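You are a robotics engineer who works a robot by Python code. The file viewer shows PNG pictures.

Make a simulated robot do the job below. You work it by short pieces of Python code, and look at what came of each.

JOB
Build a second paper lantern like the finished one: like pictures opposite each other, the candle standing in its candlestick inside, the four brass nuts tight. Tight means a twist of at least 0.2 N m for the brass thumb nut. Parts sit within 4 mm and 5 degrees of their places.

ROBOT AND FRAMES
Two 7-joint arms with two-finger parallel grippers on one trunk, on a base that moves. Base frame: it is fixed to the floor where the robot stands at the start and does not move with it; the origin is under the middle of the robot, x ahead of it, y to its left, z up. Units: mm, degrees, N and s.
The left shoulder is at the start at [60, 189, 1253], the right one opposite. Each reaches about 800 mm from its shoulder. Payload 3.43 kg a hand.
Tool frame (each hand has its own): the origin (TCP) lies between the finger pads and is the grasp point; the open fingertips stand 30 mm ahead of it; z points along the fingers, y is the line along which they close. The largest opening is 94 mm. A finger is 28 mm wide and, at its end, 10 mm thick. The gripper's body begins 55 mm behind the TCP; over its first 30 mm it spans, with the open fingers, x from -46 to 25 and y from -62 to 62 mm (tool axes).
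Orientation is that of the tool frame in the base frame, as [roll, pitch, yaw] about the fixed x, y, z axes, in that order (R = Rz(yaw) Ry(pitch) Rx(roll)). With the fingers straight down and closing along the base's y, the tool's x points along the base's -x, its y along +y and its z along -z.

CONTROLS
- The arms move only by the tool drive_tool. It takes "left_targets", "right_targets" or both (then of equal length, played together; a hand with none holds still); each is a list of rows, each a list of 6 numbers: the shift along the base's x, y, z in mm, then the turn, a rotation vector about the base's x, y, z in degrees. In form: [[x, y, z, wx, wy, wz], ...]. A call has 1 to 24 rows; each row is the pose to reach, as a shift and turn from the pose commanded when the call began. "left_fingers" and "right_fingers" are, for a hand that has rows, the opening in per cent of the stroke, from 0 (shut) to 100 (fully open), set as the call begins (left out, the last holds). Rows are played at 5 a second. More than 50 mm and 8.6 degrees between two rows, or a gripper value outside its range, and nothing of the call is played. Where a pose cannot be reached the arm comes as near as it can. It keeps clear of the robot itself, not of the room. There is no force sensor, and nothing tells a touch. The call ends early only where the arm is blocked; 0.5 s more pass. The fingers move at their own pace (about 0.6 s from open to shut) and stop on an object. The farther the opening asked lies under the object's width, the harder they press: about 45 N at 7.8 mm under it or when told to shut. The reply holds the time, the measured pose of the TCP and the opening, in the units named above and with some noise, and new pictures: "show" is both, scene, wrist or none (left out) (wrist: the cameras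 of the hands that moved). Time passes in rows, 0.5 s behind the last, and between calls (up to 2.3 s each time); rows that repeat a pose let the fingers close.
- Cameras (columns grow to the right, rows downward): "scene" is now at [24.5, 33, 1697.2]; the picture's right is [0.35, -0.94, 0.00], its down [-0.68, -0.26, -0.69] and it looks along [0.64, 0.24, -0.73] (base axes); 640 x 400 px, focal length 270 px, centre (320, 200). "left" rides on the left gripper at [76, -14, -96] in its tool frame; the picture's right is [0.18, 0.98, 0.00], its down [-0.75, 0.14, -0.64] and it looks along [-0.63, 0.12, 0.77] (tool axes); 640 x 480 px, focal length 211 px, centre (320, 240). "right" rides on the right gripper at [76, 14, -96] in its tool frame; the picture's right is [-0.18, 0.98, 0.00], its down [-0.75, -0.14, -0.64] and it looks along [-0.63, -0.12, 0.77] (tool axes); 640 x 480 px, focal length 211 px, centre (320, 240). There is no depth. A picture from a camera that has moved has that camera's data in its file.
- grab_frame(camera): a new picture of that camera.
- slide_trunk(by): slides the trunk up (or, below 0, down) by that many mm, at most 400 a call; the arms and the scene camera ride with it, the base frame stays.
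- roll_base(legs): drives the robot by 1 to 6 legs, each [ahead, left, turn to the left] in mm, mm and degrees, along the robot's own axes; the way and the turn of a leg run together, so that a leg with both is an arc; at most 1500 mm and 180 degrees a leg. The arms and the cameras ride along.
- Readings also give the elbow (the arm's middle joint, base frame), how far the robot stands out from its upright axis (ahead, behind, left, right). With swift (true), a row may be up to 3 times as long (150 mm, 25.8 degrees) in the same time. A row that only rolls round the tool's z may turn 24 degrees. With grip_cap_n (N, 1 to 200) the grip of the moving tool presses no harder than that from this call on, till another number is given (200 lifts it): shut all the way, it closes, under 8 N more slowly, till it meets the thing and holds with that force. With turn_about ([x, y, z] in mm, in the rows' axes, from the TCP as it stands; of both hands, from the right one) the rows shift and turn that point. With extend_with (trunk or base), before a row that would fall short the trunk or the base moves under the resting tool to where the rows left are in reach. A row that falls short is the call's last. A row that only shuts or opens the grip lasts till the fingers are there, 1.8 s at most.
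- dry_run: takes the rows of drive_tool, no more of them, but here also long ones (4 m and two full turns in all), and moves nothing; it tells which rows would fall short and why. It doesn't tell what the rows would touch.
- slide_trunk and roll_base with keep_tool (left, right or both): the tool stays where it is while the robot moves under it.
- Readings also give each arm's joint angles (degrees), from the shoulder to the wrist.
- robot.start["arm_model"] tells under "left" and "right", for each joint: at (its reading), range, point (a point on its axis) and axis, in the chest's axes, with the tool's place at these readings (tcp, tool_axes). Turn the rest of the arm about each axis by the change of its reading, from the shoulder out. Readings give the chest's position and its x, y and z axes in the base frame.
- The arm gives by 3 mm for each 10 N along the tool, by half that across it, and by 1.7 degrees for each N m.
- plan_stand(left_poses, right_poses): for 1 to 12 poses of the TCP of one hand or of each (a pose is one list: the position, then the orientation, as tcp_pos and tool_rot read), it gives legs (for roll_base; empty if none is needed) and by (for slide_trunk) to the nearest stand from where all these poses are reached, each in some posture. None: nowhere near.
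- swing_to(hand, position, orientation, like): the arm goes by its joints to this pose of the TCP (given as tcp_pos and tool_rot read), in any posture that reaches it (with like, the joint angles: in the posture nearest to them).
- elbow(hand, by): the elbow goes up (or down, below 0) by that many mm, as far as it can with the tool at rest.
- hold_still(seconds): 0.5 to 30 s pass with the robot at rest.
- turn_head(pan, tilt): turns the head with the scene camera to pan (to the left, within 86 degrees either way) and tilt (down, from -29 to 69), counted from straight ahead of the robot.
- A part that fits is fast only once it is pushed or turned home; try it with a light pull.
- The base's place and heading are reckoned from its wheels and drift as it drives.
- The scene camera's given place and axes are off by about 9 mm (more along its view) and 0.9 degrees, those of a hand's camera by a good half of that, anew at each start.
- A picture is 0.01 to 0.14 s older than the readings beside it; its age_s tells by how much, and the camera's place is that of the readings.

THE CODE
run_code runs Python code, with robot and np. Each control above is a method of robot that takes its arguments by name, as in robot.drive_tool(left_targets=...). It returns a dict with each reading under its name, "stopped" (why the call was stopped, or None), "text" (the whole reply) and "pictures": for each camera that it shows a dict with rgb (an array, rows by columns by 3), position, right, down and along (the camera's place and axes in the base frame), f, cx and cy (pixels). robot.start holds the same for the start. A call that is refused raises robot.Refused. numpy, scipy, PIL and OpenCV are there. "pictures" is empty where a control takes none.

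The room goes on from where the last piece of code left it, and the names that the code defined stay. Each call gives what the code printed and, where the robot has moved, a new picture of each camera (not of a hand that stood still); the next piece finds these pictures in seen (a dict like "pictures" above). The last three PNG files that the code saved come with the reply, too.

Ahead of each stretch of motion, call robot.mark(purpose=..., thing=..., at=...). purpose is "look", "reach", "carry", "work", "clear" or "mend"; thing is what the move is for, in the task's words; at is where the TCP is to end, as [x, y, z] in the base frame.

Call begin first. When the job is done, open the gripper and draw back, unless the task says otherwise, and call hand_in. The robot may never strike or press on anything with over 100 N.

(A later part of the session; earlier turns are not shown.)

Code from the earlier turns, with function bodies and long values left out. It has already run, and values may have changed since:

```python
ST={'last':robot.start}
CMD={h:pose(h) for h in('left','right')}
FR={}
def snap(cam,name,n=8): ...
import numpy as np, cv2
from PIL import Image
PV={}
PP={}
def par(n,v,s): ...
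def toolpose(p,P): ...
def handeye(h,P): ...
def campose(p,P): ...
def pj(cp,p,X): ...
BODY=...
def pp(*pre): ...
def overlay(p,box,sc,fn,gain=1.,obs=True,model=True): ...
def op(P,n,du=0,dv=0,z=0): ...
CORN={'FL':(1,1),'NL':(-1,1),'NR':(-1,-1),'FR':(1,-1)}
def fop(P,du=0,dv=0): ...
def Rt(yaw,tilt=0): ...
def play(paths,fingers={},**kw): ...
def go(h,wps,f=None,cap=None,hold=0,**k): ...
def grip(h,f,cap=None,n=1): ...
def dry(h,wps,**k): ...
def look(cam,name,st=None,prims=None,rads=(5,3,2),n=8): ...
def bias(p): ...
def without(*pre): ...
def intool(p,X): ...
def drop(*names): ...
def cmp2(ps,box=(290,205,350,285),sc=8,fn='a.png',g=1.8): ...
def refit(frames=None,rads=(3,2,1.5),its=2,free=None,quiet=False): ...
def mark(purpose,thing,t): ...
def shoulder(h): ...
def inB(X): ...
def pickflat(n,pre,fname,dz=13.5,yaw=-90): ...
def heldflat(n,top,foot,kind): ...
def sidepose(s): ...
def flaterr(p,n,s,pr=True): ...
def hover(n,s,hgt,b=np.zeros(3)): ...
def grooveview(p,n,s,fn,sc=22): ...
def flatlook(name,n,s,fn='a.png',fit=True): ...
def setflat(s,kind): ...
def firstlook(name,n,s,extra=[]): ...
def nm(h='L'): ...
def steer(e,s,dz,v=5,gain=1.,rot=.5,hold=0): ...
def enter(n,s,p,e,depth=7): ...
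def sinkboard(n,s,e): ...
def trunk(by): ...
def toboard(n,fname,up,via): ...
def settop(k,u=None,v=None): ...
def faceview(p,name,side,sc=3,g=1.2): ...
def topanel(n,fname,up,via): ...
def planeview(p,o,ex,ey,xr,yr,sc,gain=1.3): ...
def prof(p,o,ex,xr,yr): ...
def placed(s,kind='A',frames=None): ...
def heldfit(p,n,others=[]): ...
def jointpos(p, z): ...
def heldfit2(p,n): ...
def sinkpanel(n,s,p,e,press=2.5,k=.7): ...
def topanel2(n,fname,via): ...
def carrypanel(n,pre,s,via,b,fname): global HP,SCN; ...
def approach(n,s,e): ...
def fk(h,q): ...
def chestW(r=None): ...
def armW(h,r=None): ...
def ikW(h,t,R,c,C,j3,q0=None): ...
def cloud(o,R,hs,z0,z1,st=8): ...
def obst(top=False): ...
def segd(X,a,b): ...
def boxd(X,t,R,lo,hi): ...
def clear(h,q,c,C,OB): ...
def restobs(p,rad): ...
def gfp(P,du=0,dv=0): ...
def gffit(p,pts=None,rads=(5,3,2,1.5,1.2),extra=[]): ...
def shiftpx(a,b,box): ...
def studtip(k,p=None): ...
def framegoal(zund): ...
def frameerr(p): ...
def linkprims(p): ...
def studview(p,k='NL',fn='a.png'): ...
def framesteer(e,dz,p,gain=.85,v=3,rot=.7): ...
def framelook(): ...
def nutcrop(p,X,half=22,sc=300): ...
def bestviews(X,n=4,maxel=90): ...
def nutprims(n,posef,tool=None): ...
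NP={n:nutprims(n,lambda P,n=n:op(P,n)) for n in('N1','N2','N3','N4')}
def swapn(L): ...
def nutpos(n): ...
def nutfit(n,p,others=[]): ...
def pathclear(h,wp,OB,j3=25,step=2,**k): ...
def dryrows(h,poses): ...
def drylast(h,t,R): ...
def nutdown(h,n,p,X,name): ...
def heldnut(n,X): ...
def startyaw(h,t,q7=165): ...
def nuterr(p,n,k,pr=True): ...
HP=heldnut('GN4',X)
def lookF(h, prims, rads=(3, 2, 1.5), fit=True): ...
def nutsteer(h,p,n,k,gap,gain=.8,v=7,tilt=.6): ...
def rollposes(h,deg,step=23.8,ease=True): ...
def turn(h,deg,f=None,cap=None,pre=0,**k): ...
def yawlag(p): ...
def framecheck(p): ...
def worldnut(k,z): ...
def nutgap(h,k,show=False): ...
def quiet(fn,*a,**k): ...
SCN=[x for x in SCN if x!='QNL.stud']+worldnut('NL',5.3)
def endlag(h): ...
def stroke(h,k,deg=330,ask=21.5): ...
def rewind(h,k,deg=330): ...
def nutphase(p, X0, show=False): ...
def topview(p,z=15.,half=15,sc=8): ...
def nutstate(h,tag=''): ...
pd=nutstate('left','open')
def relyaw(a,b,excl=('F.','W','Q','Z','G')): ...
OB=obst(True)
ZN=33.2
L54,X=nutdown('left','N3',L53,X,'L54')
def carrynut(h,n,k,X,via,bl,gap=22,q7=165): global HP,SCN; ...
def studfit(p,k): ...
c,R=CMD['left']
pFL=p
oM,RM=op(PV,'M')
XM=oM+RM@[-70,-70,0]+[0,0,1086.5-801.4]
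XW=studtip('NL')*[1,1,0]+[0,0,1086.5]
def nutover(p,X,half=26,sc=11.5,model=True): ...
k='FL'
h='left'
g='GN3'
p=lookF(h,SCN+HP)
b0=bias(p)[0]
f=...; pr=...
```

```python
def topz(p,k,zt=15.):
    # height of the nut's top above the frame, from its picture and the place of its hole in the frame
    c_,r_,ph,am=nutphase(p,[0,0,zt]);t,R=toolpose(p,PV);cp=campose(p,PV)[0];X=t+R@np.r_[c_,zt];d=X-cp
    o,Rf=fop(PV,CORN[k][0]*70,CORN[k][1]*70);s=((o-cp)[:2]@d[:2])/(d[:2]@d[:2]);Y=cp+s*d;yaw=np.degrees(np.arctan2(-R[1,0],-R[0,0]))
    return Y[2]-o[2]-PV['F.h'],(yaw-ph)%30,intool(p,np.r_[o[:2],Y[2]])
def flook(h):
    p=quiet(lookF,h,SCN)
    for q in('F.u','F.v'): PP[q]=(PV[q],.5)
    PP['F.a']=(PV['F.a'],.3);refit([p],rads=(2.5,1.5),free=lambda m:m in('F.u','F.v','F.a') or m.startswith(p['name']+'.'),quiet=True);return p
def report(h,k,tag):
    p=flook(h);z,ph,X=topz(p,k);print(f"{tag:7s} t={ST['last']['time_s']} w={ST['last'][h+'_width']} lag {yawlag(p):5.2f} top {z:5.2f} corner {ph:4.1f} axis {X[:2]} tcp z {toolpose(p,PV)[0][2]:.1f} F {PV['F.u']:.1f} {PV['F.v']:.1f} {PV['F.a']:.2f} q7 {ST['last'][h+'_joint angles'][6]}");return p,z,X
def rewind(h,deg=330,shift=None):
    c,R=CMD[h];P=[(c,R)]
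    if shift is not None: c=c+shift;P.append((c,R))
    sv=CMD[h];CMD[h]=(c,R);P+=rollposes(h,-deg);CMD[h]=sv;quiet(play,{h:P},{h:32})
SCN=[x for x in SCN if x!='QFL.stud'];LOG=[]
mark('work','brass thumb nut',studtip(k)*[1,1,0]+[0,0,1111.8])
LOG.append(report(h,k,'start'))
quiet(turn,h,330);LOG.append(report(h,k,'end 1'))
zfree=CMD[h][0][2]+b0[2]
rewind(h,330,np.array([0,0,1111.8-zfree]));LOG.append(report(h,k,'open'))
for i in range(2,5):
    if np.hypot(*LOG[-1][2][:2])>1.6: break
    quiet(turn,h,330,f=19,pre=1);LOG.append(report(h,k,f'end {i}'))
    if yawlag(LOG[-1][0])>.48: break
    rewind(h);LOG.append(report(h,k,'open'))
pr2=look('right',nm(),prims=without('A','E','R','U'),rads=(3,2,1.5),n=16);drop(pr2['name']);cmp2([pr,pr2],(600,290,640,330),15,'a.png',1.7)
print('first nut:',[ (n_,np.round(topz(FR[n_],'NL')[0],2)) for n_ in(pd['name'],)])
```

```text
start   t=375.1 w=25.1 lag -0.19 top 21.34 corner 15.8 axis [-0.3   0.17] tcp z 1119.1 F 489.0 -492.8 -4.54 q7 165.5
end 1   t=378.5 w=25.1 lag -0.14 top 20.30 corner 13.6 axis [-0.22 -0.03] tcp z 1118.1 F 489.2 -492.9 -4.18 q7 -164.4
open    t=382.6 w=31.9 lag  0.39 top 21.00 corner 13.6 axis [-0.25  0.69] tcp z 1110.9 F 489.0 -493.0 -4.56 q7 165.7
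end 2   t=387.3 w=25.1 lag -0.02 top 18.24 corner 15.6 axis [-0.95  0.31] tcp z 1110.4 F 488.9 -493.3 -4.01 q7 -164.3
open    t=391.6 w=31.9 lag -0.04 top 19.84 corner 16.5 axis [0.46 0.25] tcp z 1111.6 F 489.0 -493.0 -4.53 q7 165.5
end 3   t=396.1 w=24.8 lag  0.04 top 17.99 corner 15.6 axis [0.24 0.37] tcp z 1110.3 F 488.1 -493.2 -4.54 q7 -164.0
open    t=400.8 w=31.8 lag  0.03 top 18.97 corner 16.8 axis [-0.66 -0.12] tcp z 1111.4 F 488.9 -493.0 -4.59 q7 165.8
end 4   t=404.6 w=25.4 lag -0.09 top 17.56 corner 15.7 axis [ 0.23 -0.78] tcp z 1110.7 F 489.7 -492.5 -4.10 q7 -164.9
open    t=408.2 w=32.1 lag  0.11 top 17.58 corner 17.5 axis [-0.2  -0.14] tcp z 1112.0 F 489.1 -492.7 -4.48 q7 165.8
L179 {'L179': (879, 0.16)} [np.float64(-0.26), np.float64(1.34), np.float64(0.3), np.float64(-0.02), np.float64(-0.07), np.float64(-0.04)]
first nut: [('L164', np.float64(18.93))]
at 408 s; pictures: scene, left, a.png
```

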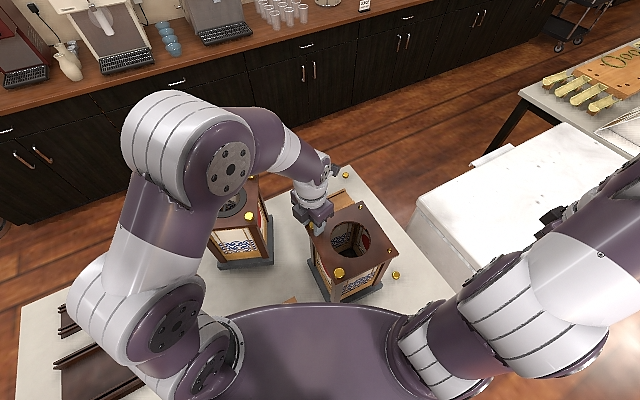

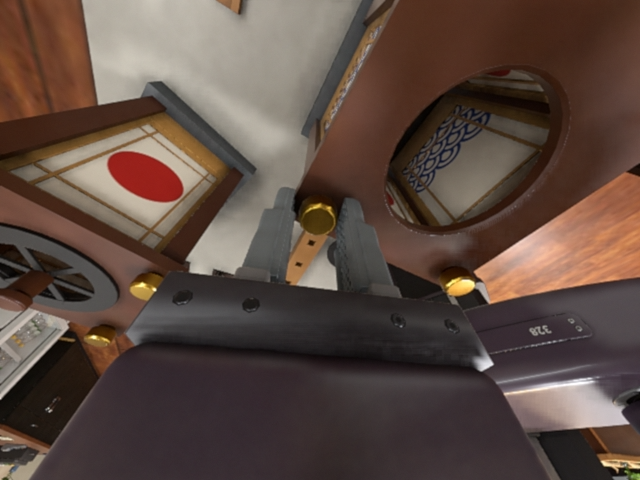

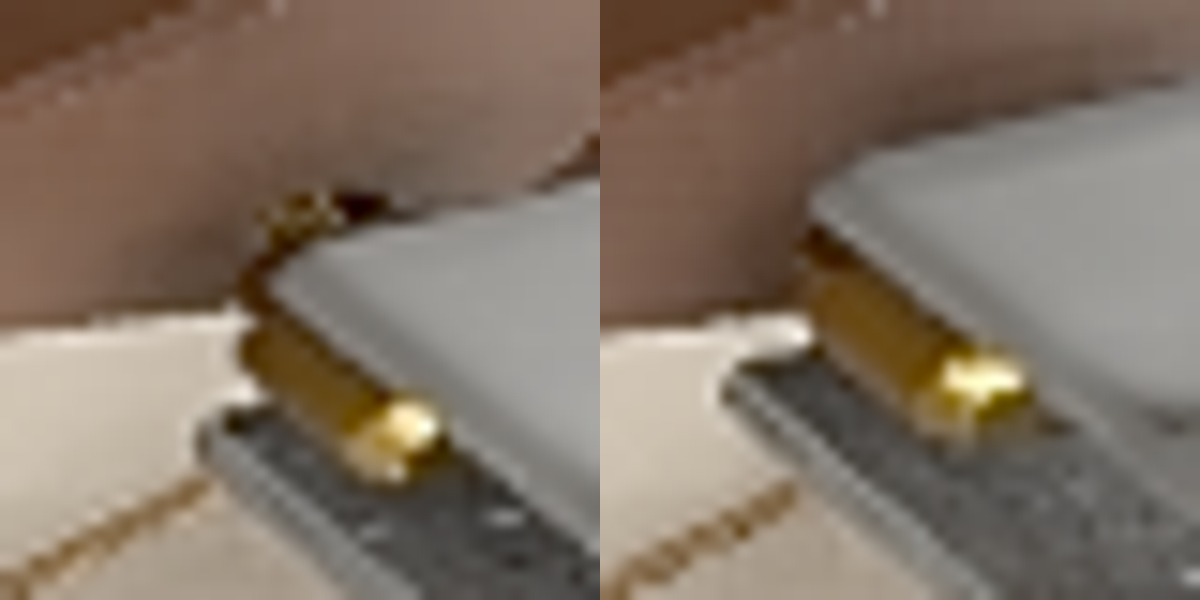

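```python
def finish(h,k,parts,base=0.05,first=True):
    for i,d in enumerate(parts):
        quiet(turn,h,d,**(dict(f=0,pre=1) if (i==0 and first) else {}));LOG.append(report(h,k,f'+{d}'))
        if yawlag(LOG[-1][0])-base>.3: return True
    return False
print(finish(h,k,[110,110,110]))
```

```text
+110    t=410.2 w=24.9 lag  0.09 top 16.39 corner 26.3 axis [-0.35  0.2 ] tcp z 1111.7 F 489.3 -492.5 -4.58 q7 54.8
+110    t=412.0 w=24.8 lag  0.11 top 18.61 corner 12.5 axis [-0.97  0.15] tcp z 1111.4 F 489.2 -493.0 -4.66 q7 -55.1
+110    t=413.5 w=24.3 lag  0.76 top 17.67 corner  9.7 axis [-0.09 -0.56] tcp z 1111.4 F 489.3 -492.7 -4.53 q7 -163.6
True
at 414 s; pictures: scene, left
```

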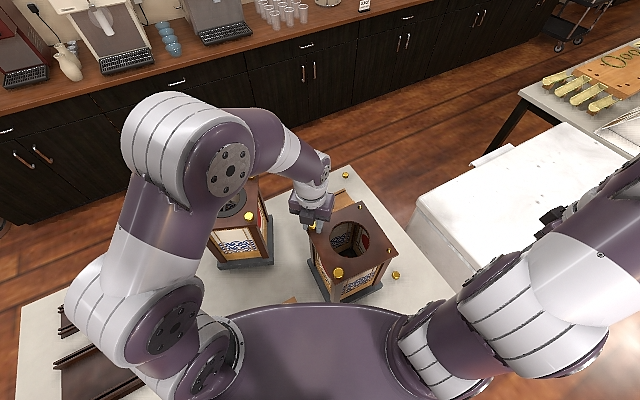

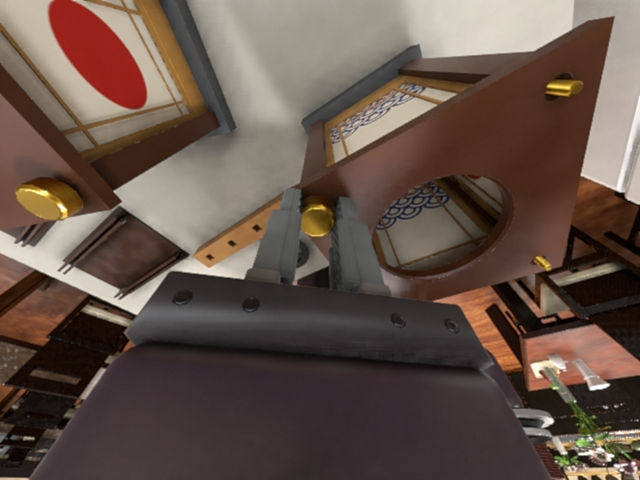

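```python
def letgo(h,k):
    pc=LOG[-1][0];c,R=CMD[h];mark('clear','brass thumb nut',c+[0,0,45]);quiet(grip,h,40,n=2);LOG.append(report(h,k,'let go'));pd=LOG[-1][0]
    relyaw(pc,pd);pc['skip']=pd['skip']=();return pd
pdFL=letgo(h,k)
SCN=SCN+worldnut('FL',1.5);pdFL['prims']=SCN+sum([NP['M'+kk] for kk in CORN],[])
par('WFL.z',1.5,2);refit([pdFL],rads=(3,2,1.5),free=lambda m:m.startswith(('WFL.z','F.u','F.v','F.a',pdFL['name']+'.')));pp('WFL')
pr3=look('right',nm(),prims=without('A','E','R','U'),rads=(3,2,1.5),n=16);drop(pr3['name']);_=overlay(pr3,(590,280,640,330),18,'a.png',1.7)
_=overlay(pdFL,(0,150,130,250),9,'b.png',1.6)
```

```text
let go  t=414.3 w=40.6 lag  0.15 top 17.25 corner  8.5 axis [ 0.27 -0.36] tcp z 1111.7 F 489.2 -493.0 -4.49 q7 -164.0
turn [ 0.067  0.013 -0.566] shift [-0.13 -0.13  0.39]
{'L183': (1341, 0.22)}
WFL.du=-0.05(0.00)  WFL.dv=-0.55(0.00)  WFL.z=0.85(0.25)
L184 {'L184': (890, 0.15)} [np.float64(-0.24), np.float64(1.26), np.float64(0.29), np.float64(-0.01), np.float64(-0.08), np.float64(-0.03)]
at 414 s; pictures: scene, left, a.png, b.png
```

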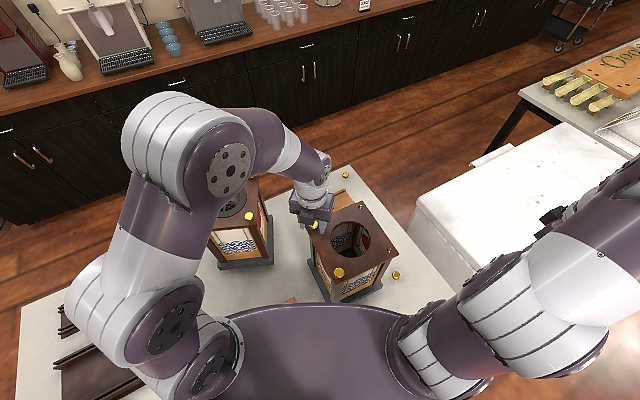

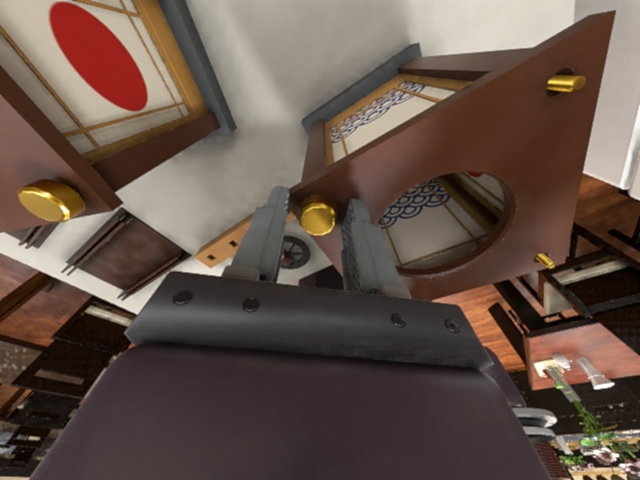

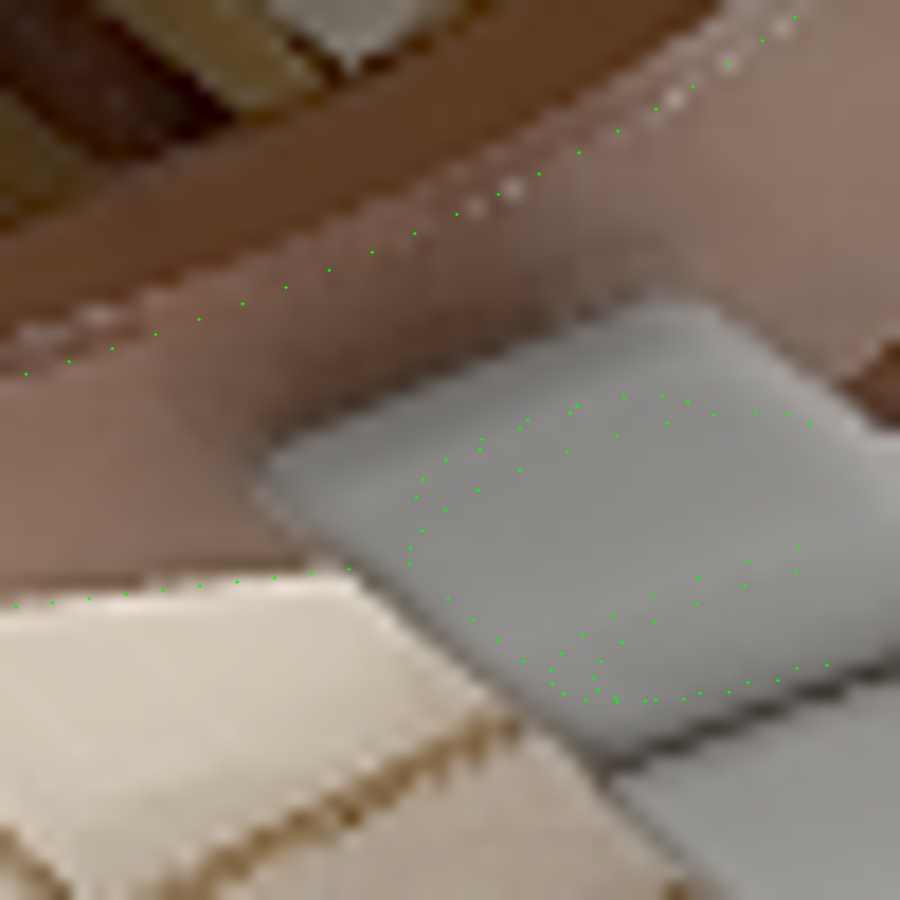

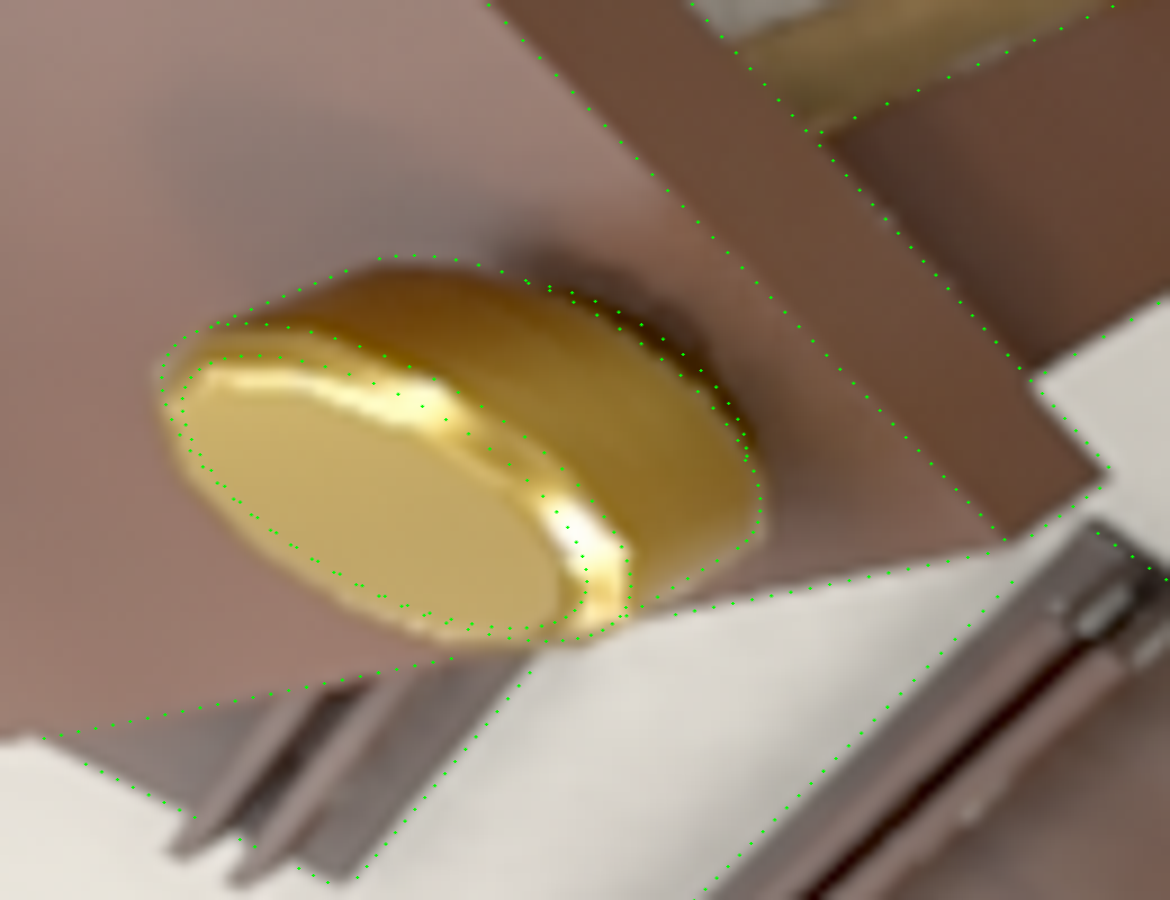

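```python
c,R=CMD['left']
for tpark in((575,-205,1055),(585,-215,1060),(590,-230,1070)):
    wp=[(c+[0,0,48],R,35),((tpark[0]+5,tpark[1]-25,1150),Rt(-180)),(tpark,Rt(-172))]
    r=dry('left',wp,blend=35);o=pathclear('left',wp,OB,blend=35)
    if r['text'].startswith('every') and min(v for k_,v in o.items() if k_!='own.finger')>20: break
else: raise RuntimeError
mark('clear','brass thumb nut',tpark);go('left',wp,blend=35)
pv=flook('left');_=overlay(pv,(0,0,640,480),2,'b.png',1.5)
XW=studtip('NL')*[1,1,0]+[0,0,1086.5];print(pj(campose(pv,PV),pv,XW)[0])
Image.fromarray(np.hstack([nutcrop(pv,XW,sc=600)[0],nutcrop(FR['L133'],XM,sc=600)[0]])).save('a.png')
```

```text
every row is in reach
{'own.fore': 187, 'own.upper': 335, 'own.wrist': 87, 'own.body': 80, 'own.cam': 107, 'own.finger': 0, 'model.fore': 169, 'model.upper': 333, 'model.wrist': 94, 'model.body': 60, 'model.cam': 64, 'model.finger': 61} [   5.    6.   25.  142.    1.    7. -149.]
t=417.3 left W [ 572.  -199.9 1054.2] -cmd [-3.   5.1 -0.8] [ 0.48  0.17 -0.03] w 40.6 q [5.8, -0.7, 38.5, 135.2, -2.4, 7.4, -145.6] chest z 1260.9
[[461.82438638 404.9739452 ]]
at 417 s; pictures: scene, left, b.png, a.png
```

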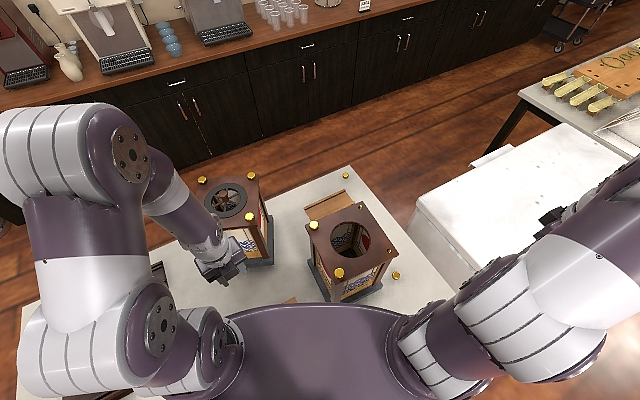

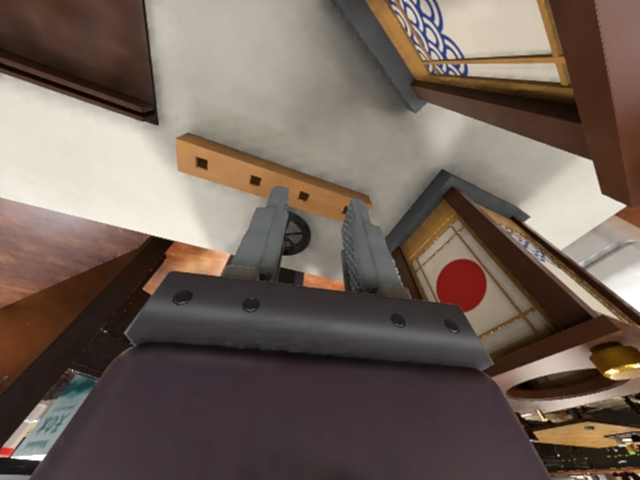

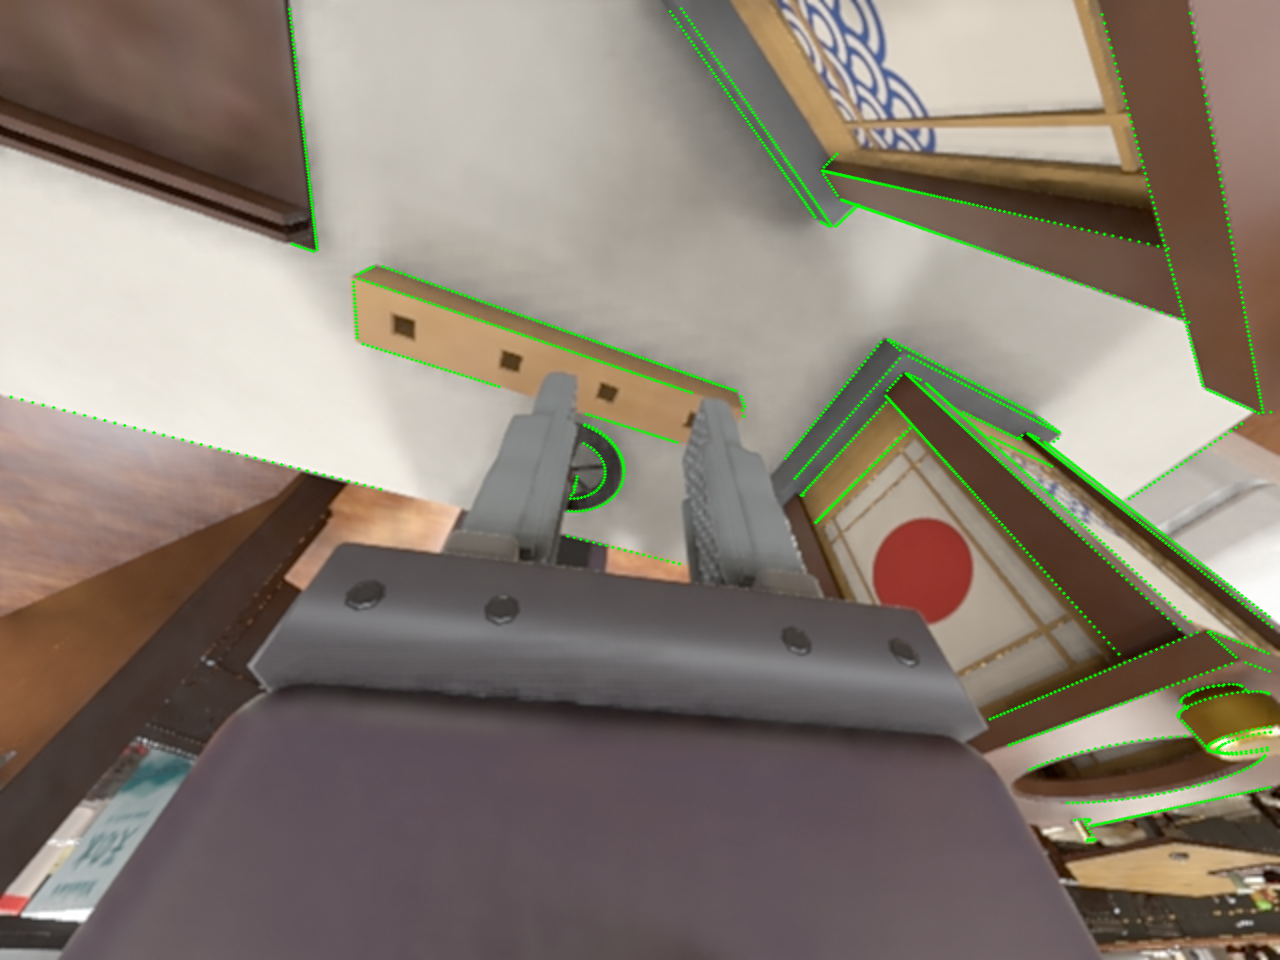

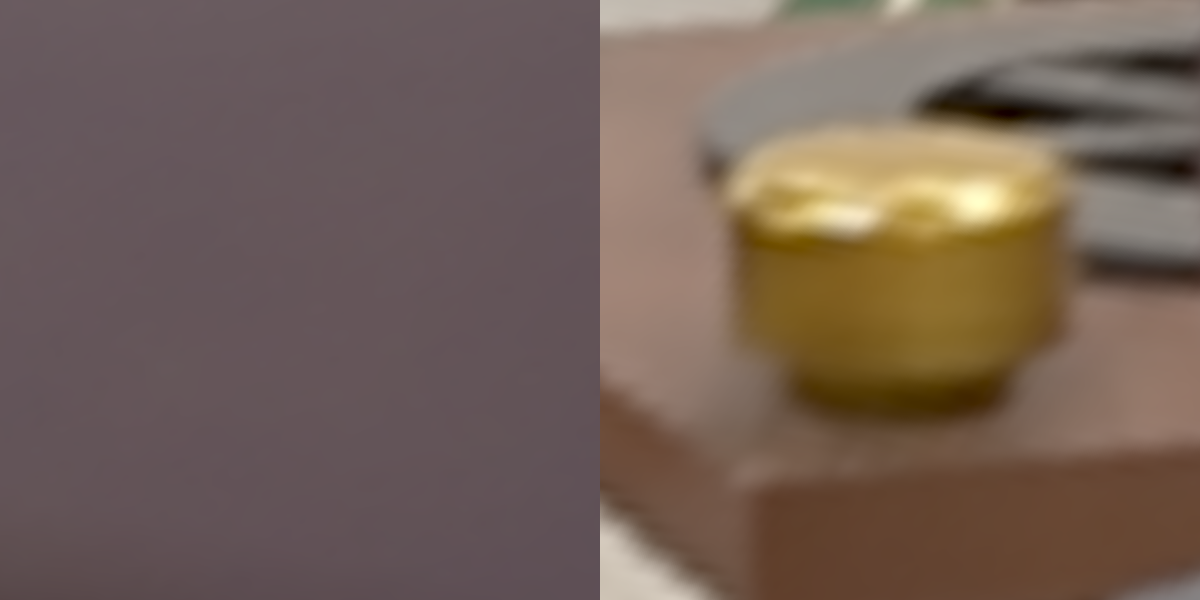

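```python
def startyaw(h,t,q7=165):
    d=t[:2]-shoulder(h)[:2];return q7+np.degrees(np.arctan2(d[1],d[0]))+(1 if h=='left' else 0)
def visible(h,t,R,X):
    c,Rc=handeye(h,PV);Y=(X-(t+R@c))@(R@Rc);uv=np.array([320,240])+211*Y[:2]/Y[2];d=X-(t+R@c)
    return uv.round(),round(float(-cv2.pointPolygonTest(BODY[h].astype(np.float32),(float(uv[0]),float(uv[1])),True))),round(float(np.degrees(np.arctan2(-d[2],np.hypot(*d[:2])))))
for yw in(25,35,45,55,120,130):
    print(yw,[visible('right',np.array([385,-690,z]),Rt(yw),XW) for z in(1050,1070)],visible('right',np.array([385,-690,1060]),Rt(yw),studtip('FL')))
XF=studtip('FL')*[1,1,0]+[0,0,1086.5]
Image.fromarray(np.hstack([nutcrop(pv,XF,sc=600)[0],nutcrop(FR['L133'],XM,sc=600)[0]])).save('a.png');print(nutcrop(pv,XF)[1:])
```

```text
25 [(array([655., 378.]), 93, 10), (array([625., 351.]), 88, 14)] (array([496., 409.]), -50, 10)
35 [(array([581., 395.]), 25, 10), (array([561., 370.]), 26, 13)] (array([448., 416.]), -64, 9)
45 [(array([522., 407.]), -28, 10), (array([508., 383.]), -24, 13)] (array([404., 420.]), -60, 9)
55 [(array([472., 415.]), -65, 9), (array([462., 393.]), -68, 13)] (array([364., 423.]), -57, 9)
120 [(array([210., 421.]), -59, 9), (array([217., 400.]), -80, 12)] (array([ 71., 398.]), 33, 10)
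130 [(array([165., 416.]), -58, 9), (array([175., 394.]), -56, 13)] (array([ -2., 383.]), 103, 10)
(np.float64(274.2415896485916), np.float64(13.83334613266919))
at 417 s; pictures: a.png
```

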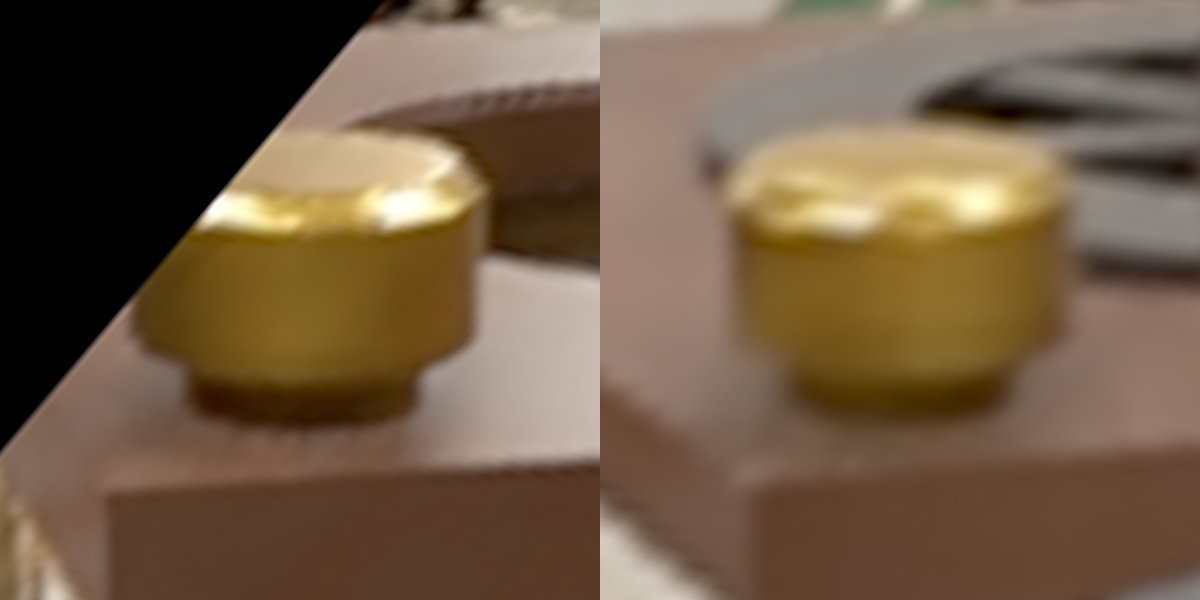

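```python
h='right';c,R=CMD[h];br_=np.array([2.1,6.,-.5]);tg=nutpos('N1')+[0,0,ZN]
wp=[(np.array([385,-690,1057])-br_,Rt(33))]
wp2=[((396,-672,960),Rt(80)),(tg+[0,-4,70]-br_,Rt(85)),(tg+[0,0,42]-br_,Rt(85),25)]
r=dry(h,wp+wp2+[(tg-br_,Rt(85))],blend=30);o=pathclear(h,wp+wp2+[(tg,Rt(85))],{'own':OB['own']},blend=30,step=1)
if r['text'].startswith('every'):
    mark('reach','brass thumb nut',tg);go(h,wp,f=40)
    pv2=flook(h);print(bias(pv2))
    Image.fromarray(np.hstack([nutcrop(pv2,XW,sc=600)[0],nutcrop(pv,XF,sc=600)[0]])).save('a.png');print(nutcrop(pv2,XW)[1:]);_=overlay(pv2,(320,120,640,480),3,'b.png',1.5)
```

```text
every row is in reach
{'own.fore': 25, 'own.upper': 106, 'own.wrist': 20, 'own.body': 22, 'own.cam': 98, 'own.finger': 50} [  15.   62.   25.  108.    0.  -14. -131.]
t=419.5 right W [ 383.4 -690.2 1056.6] -cmd [ 0.5  5.8 -0.9] [-0.28 -0.3   0.07] w 40.2 q [24.5, 10.1, 34.9, 114.7, 0.2, 19.8, -87.7] chest z 1260.7
(array([ 0.56041553,  6.87239395, -0.49405672]), array([-0.32025649, -0.27388493,  0.16653514]))
(np.float64(326.14680753856686), np.float64(11.009205305323777))
at 419 s; pictures: scene, right, a.png, b.png
```

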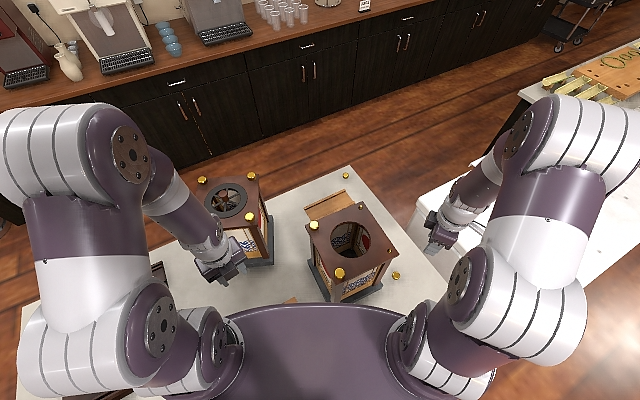

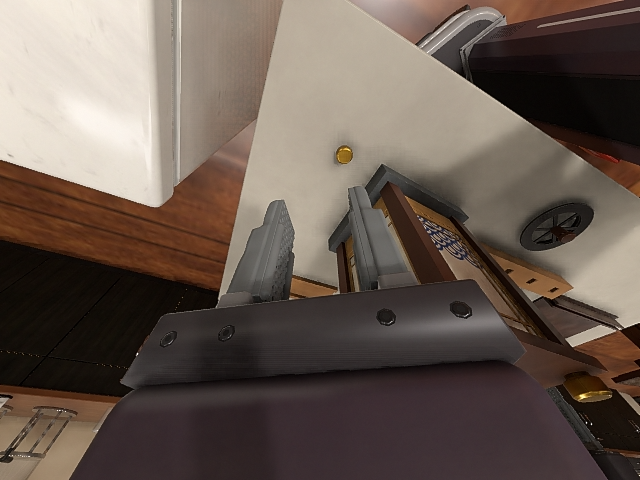

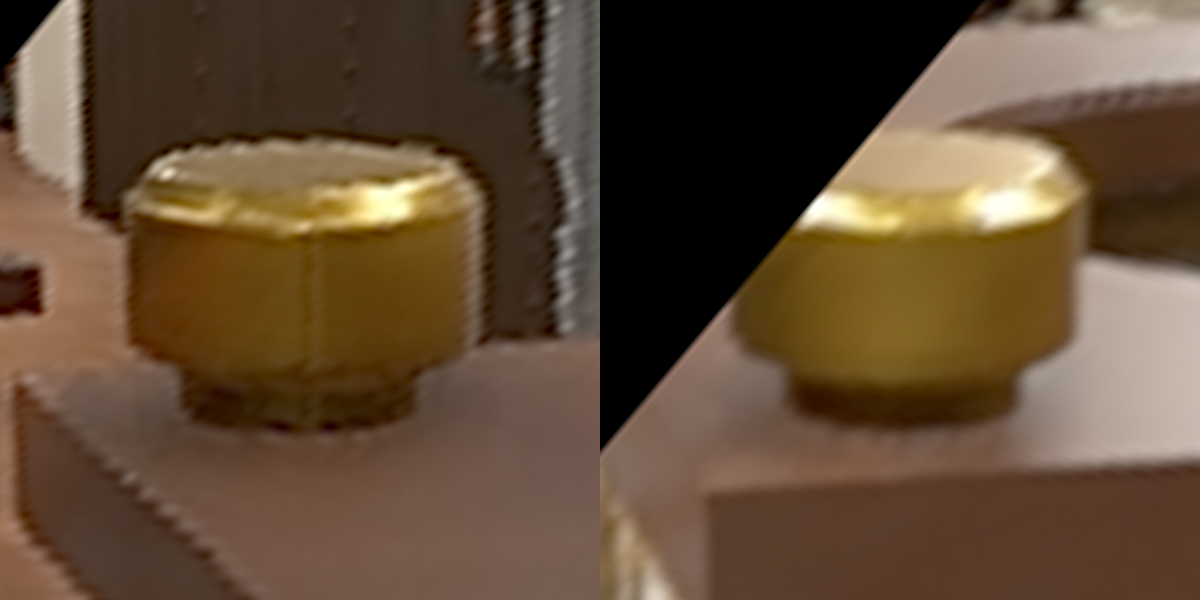

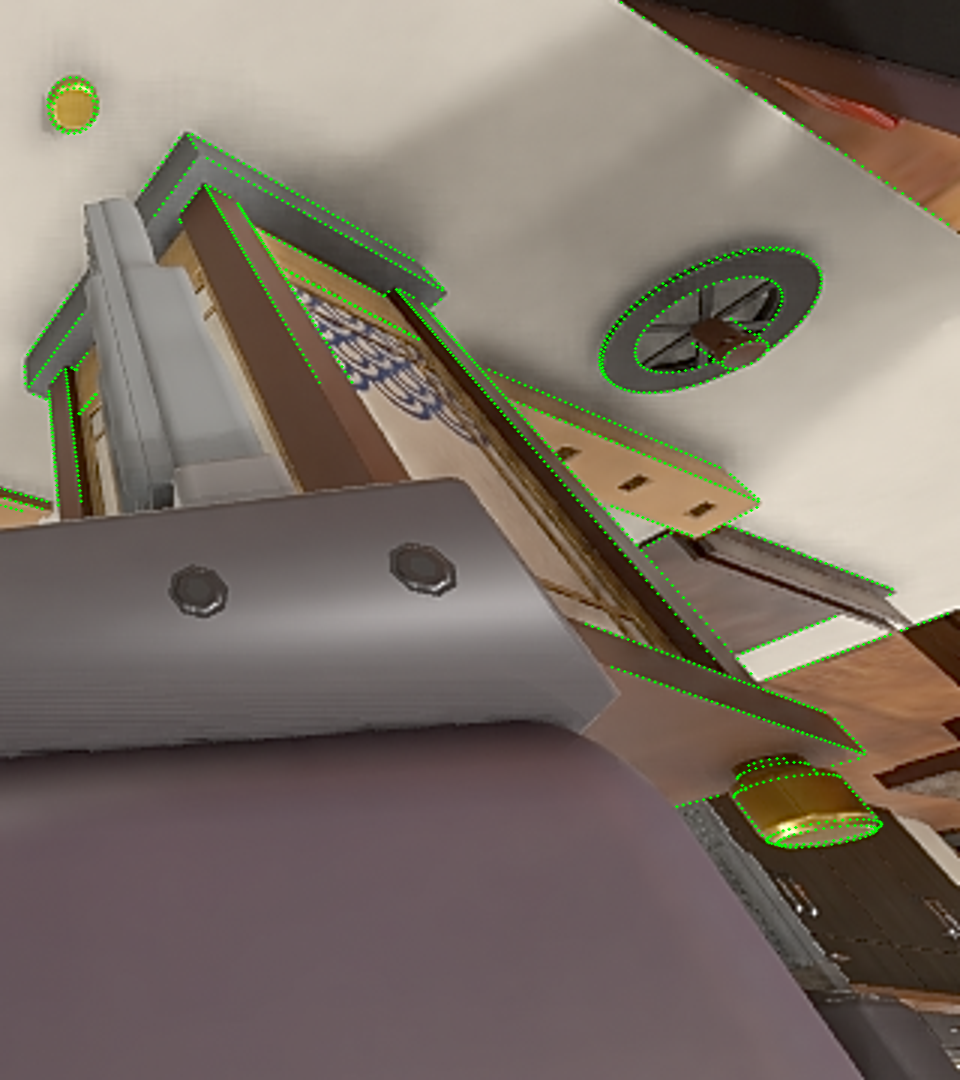

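```python
PV['WNL.z']=.85;PP['WNL.z']=(.85,.3)
br_=np.array([.6,6.8,-.5]);nutfit('N1',pv2);tg=nutpos('N1')+[0,0,ZN]
wp2=[(np.array([396,-672,970])-br_,Rt(78)),(tg+[0,-5,72]-br_,Rt(85)),(tg+[0,0,42]-br_,Rt(85),22)]
for j3 in(10,50): o=pathclear(h,[(x[0]+br_,)+x[1:] for x in wp2]+[(tg,Rt(85))],{'own':OB['own']},j3=j3,blend=25,step=1)
r=dry(h,wp2+[(tg-br_,Rt(85))],blend=25)
if r['text'].startswith('every'):
    go(h,wp2,blend=25,v=35)
    R55=look(h,'R55');X=nutfit('N1',R55);print(clear(h,ST['last']['right_joint angles'],*chestW(),{'own':OB['own']}))
    _=overlay(R55,(0,0,640,330),2,'a.png',1.5)
```

```text
N1.u=398.92(0.34)  N1.v=-642.47(0.35)
nut foot in tool [-38.31  32.5  255.69] bias [ 0.43  6.85 -0.23] [-0.33 -0.29  0.16]
{'own.fore': 25, 'own.upper': 108, 'own.wrist': 20, 'own.body': 22, 'own.cam': 98, 'own.finger': 50} [  16.   70.   10.  117.    0.  -17. -131.]
{'own.fore': 25, 'own.upper': 100, 'own.wrist': 20, 'own.body': 22, 'own.cam': 98, 'own.finger': 50} [  16.   48.   50.   90.    1.   -8. -131.]
every row is in reach
t=422.2 right W [ 398.2 -643.6  875.9] -cmd [-0.1  5.7 -1.2] [ 0.18 -0.22 -0.03] w 40.2 q [16.4, 26.2, 70.0, 82.4, 11.3, 1.4, -142.7] chest z 1260.7
R55 {'R55': (539, 0.28)} [np.float64(-0.26), np.float64(-0.08), np.float64(-0.03), np.float64(0.02), np.float64(0.02), np.float64(0.03)]
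N1.u=398.69(0.18)  N1.v=-642.81(0.21)
nut foot in tool [-7.000e-02 -1.150e+00  7.484e+01] bias [-0.97  6.24 -0.87] [ 0.19 -0.15  0.05]
{'own': {'fore': 27, 'upper': 129, 'wrist': 21, 'body': 23, 'cam': 99}}
at 422 s; pictures: scene, right, a.png
```

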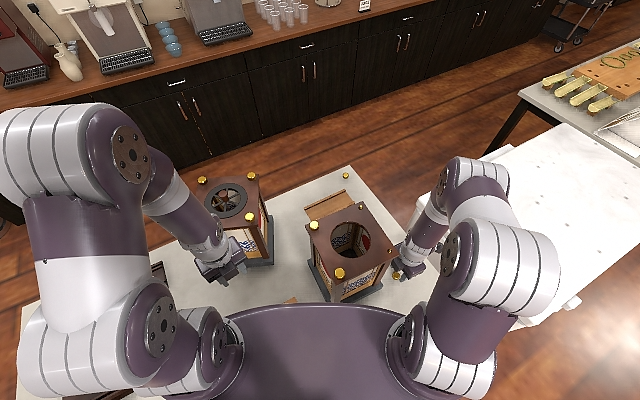

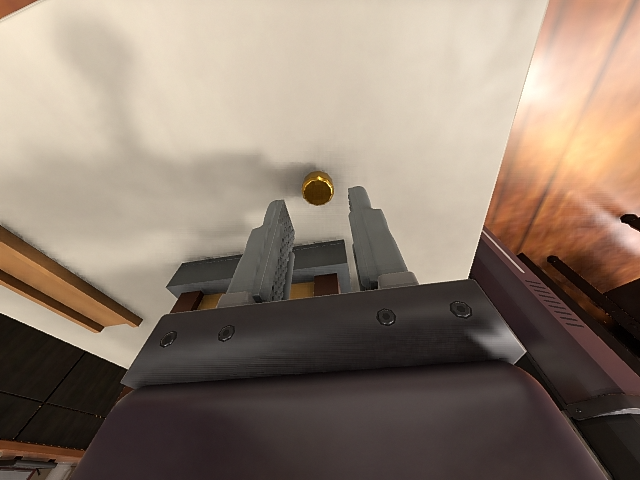

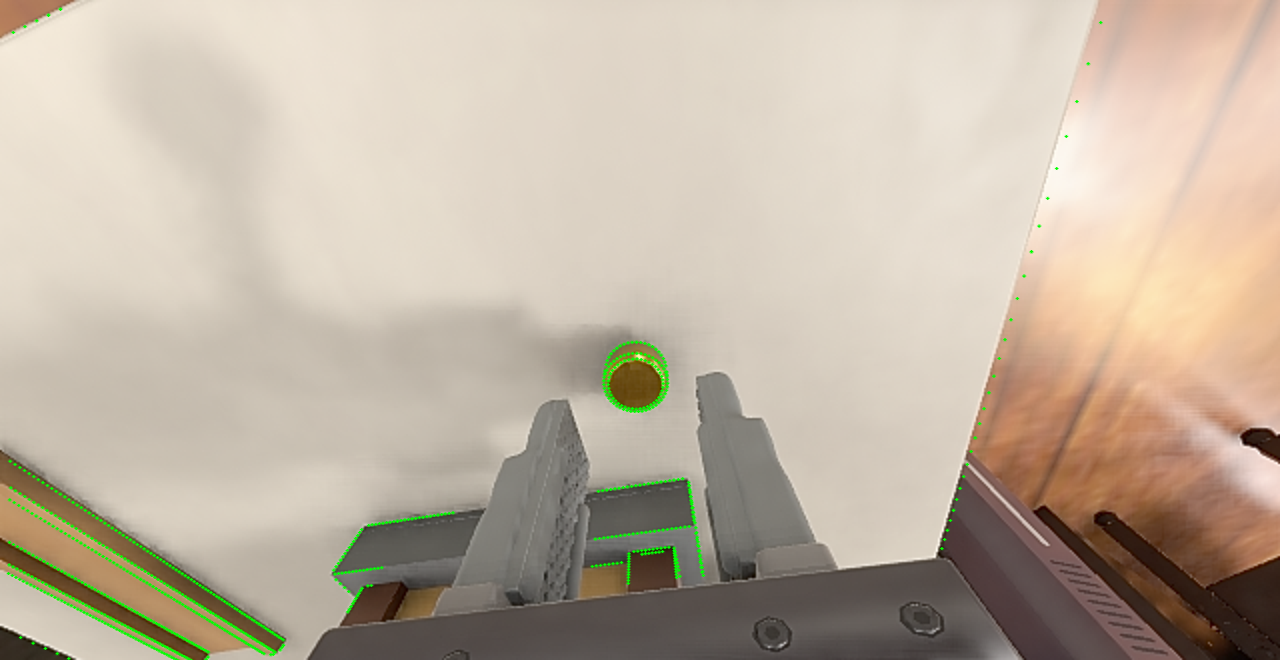

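```python
ZN=33.0
R56,X=nutdown(h,'N1',R55,X,'R56');print(nutphase(R56,[0,0,X[2]-16.8]))
_=overlay(R56,(250,150,390,270),8,'a.png',1.5)
```

```text
t=423.5 right W [ 399.8 -643.6  832.9] -cmd [ 0.1  5.5 -2.3] [ 0.3  -0.21 -0.03] w 34.3 q [16.0, 33.5, 74.9, 70.3, 11.9, 1.3, -142.8] chest z 1260.7
R56 {'R56': (349, 0.22)} [np.float64(-0.22), np.float64(0.36), np.float64(0.02), np.float64(0.02), np.float64(0.02), np.float64(0.03)]
N1.u=398.70(0.12)  N1.v=-642.96(0.13)
nut foot in tool [-0.21  1.88 33.14] bias [ 0.82  5.6  -0.73] [ 0.32 -0.2   0.06]
(array([-0.27,  1.66]), np.float64(10.6), np.float64(15.9), np.float64(0.13))
at 423 s; pictures: scene, right, a.png
```

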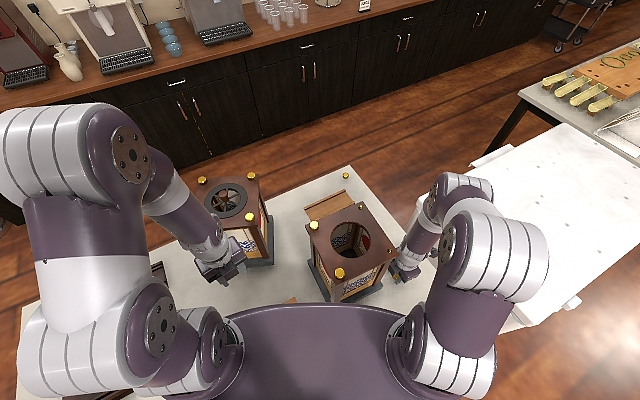

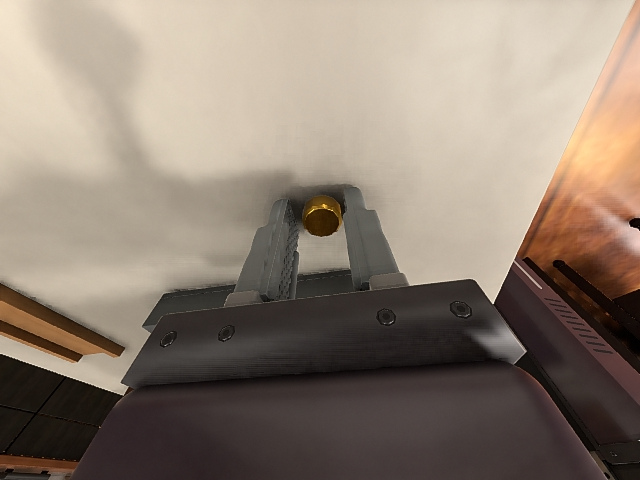

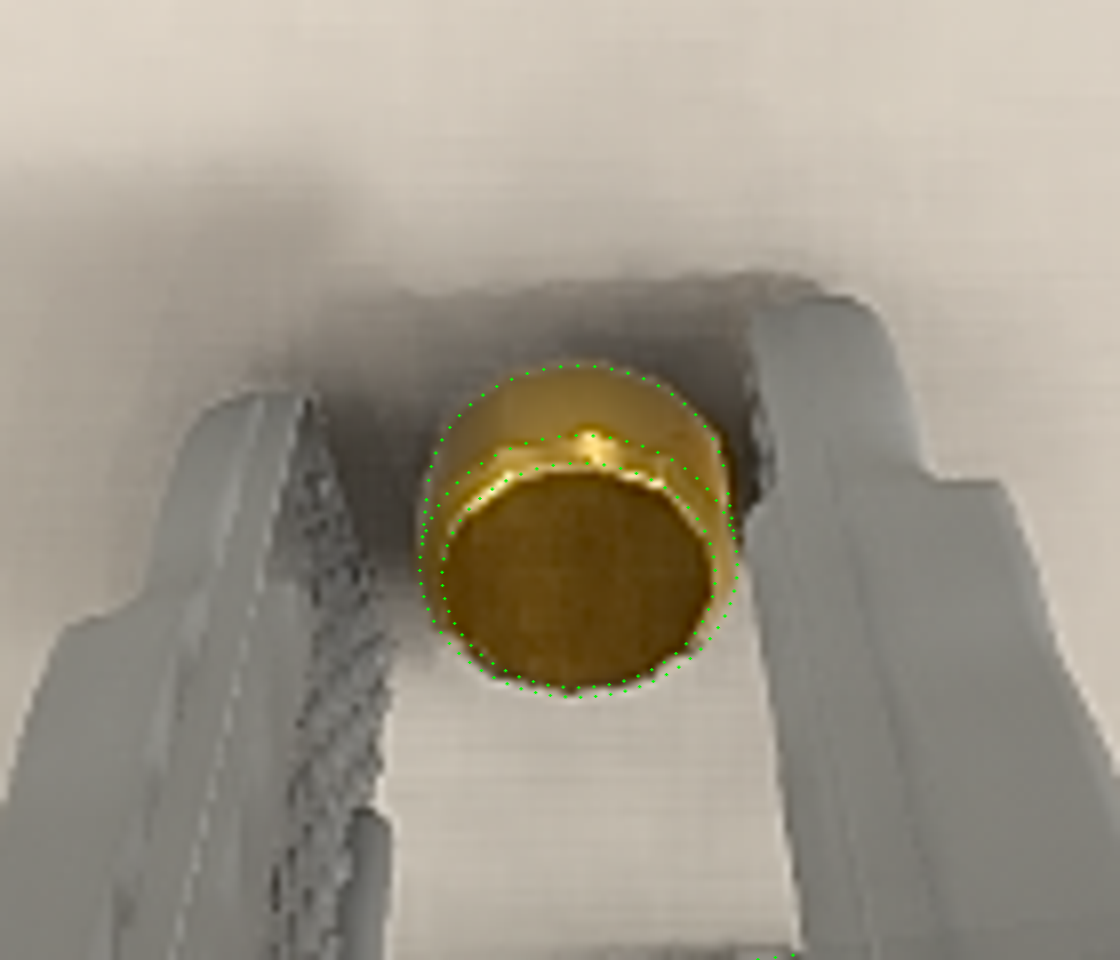

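```python
c,R=CMD[h];k='NR';OBs=OB;OB={'own':obst()['own'],'model':OB['model']};OB['own']=np.vstack([OB['own'],cloud(*op(PV,'B'),88,1067,1079)])
p=carrynut(h,'N1',k,X,[(c+[0,-16,120],R),(c+[0,-14,330],Rt(100))],np.array([.5,6,-.6]));OB=OBs
print(ST['last']['text'].split('right joints')[-1][:80])
```

```text
135.94046176572385 [ 412.58295644 -563.21171613 1143.6441236 ]
every row is in reach
{'own.fore': 31, 'own.upper': 123, 'own.wrist': 27, 'own.body': 35, 'own.cam': 111, 'own.finger': 26, 'model.fore': 380, 'model.upper': 400, 'model.wrist': 342, 'model.body': 310, 'model.cam': 372, 'model.finger': 305} [  -1.   -8.   25.  131.   -0.   32. -165.]
t=424.2 right W [ 399.4 -643.6  832.8] -cmd [-0.3  5.5 -2.4] [ 0.4  -0.21 -0.03] w 24.5 q [16.1, 33.6, 74.8, 70.4, 11.9, 1.3, -142.9] chest z 1260.7
L187 {'L187': (320, 0.21)} [np.float64(-0.2), np.float64(0.34), np.float64(-0.15), np.float64(0.02), np.float64(0.03), np.float64(0.05)]
GN1.x=-0.05(0.14)  GN1.y=0.01(0.09)  GN1.z=33.14(0.00)
(array([-0.86, -0.25]), np.float64(10.65), np.float64(15.6), np.float64(0.04))
t=428.3 right W [ 411.9 -559.2 1142.2] -cmd [-0.7  4.  -1.4] [0.28 0.15 0.03] w 24.5 q [-1.3, -17.3, 39.1, 123.1, 0.4, 35.3, -164.8] chest z 1260.9
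L188 {'L188': (1228, 0.22)} [np.float64(0.75), np.float64(0.99), np.float64(-0.07), np.float64(0.06), np.float64(0.09), np.float64(0.01)]
stud - hole [-1.01 -0.21] frame 489.39 -493.04 -4.55
(array([ 0.50933836,  4.54803313, -1.1971971 ]), array([0.30525682, 0.18046213, 0.02808276])) (array([-0.56, -0.4 ]), np.float64(10.24), np.float64(12.1), np.float64(0.11))
nut foot - stud tip [-0.08 -1.09 21.4 ] tool axis - stud [-0.1 -1. ] tilt [ 0.18 -0.31]
 allow a turn about the tool's z of: [330.0, 0.0]
trunk travel left (down, up):
at 428 s; pictures: scene, right, a.png, b.png
```

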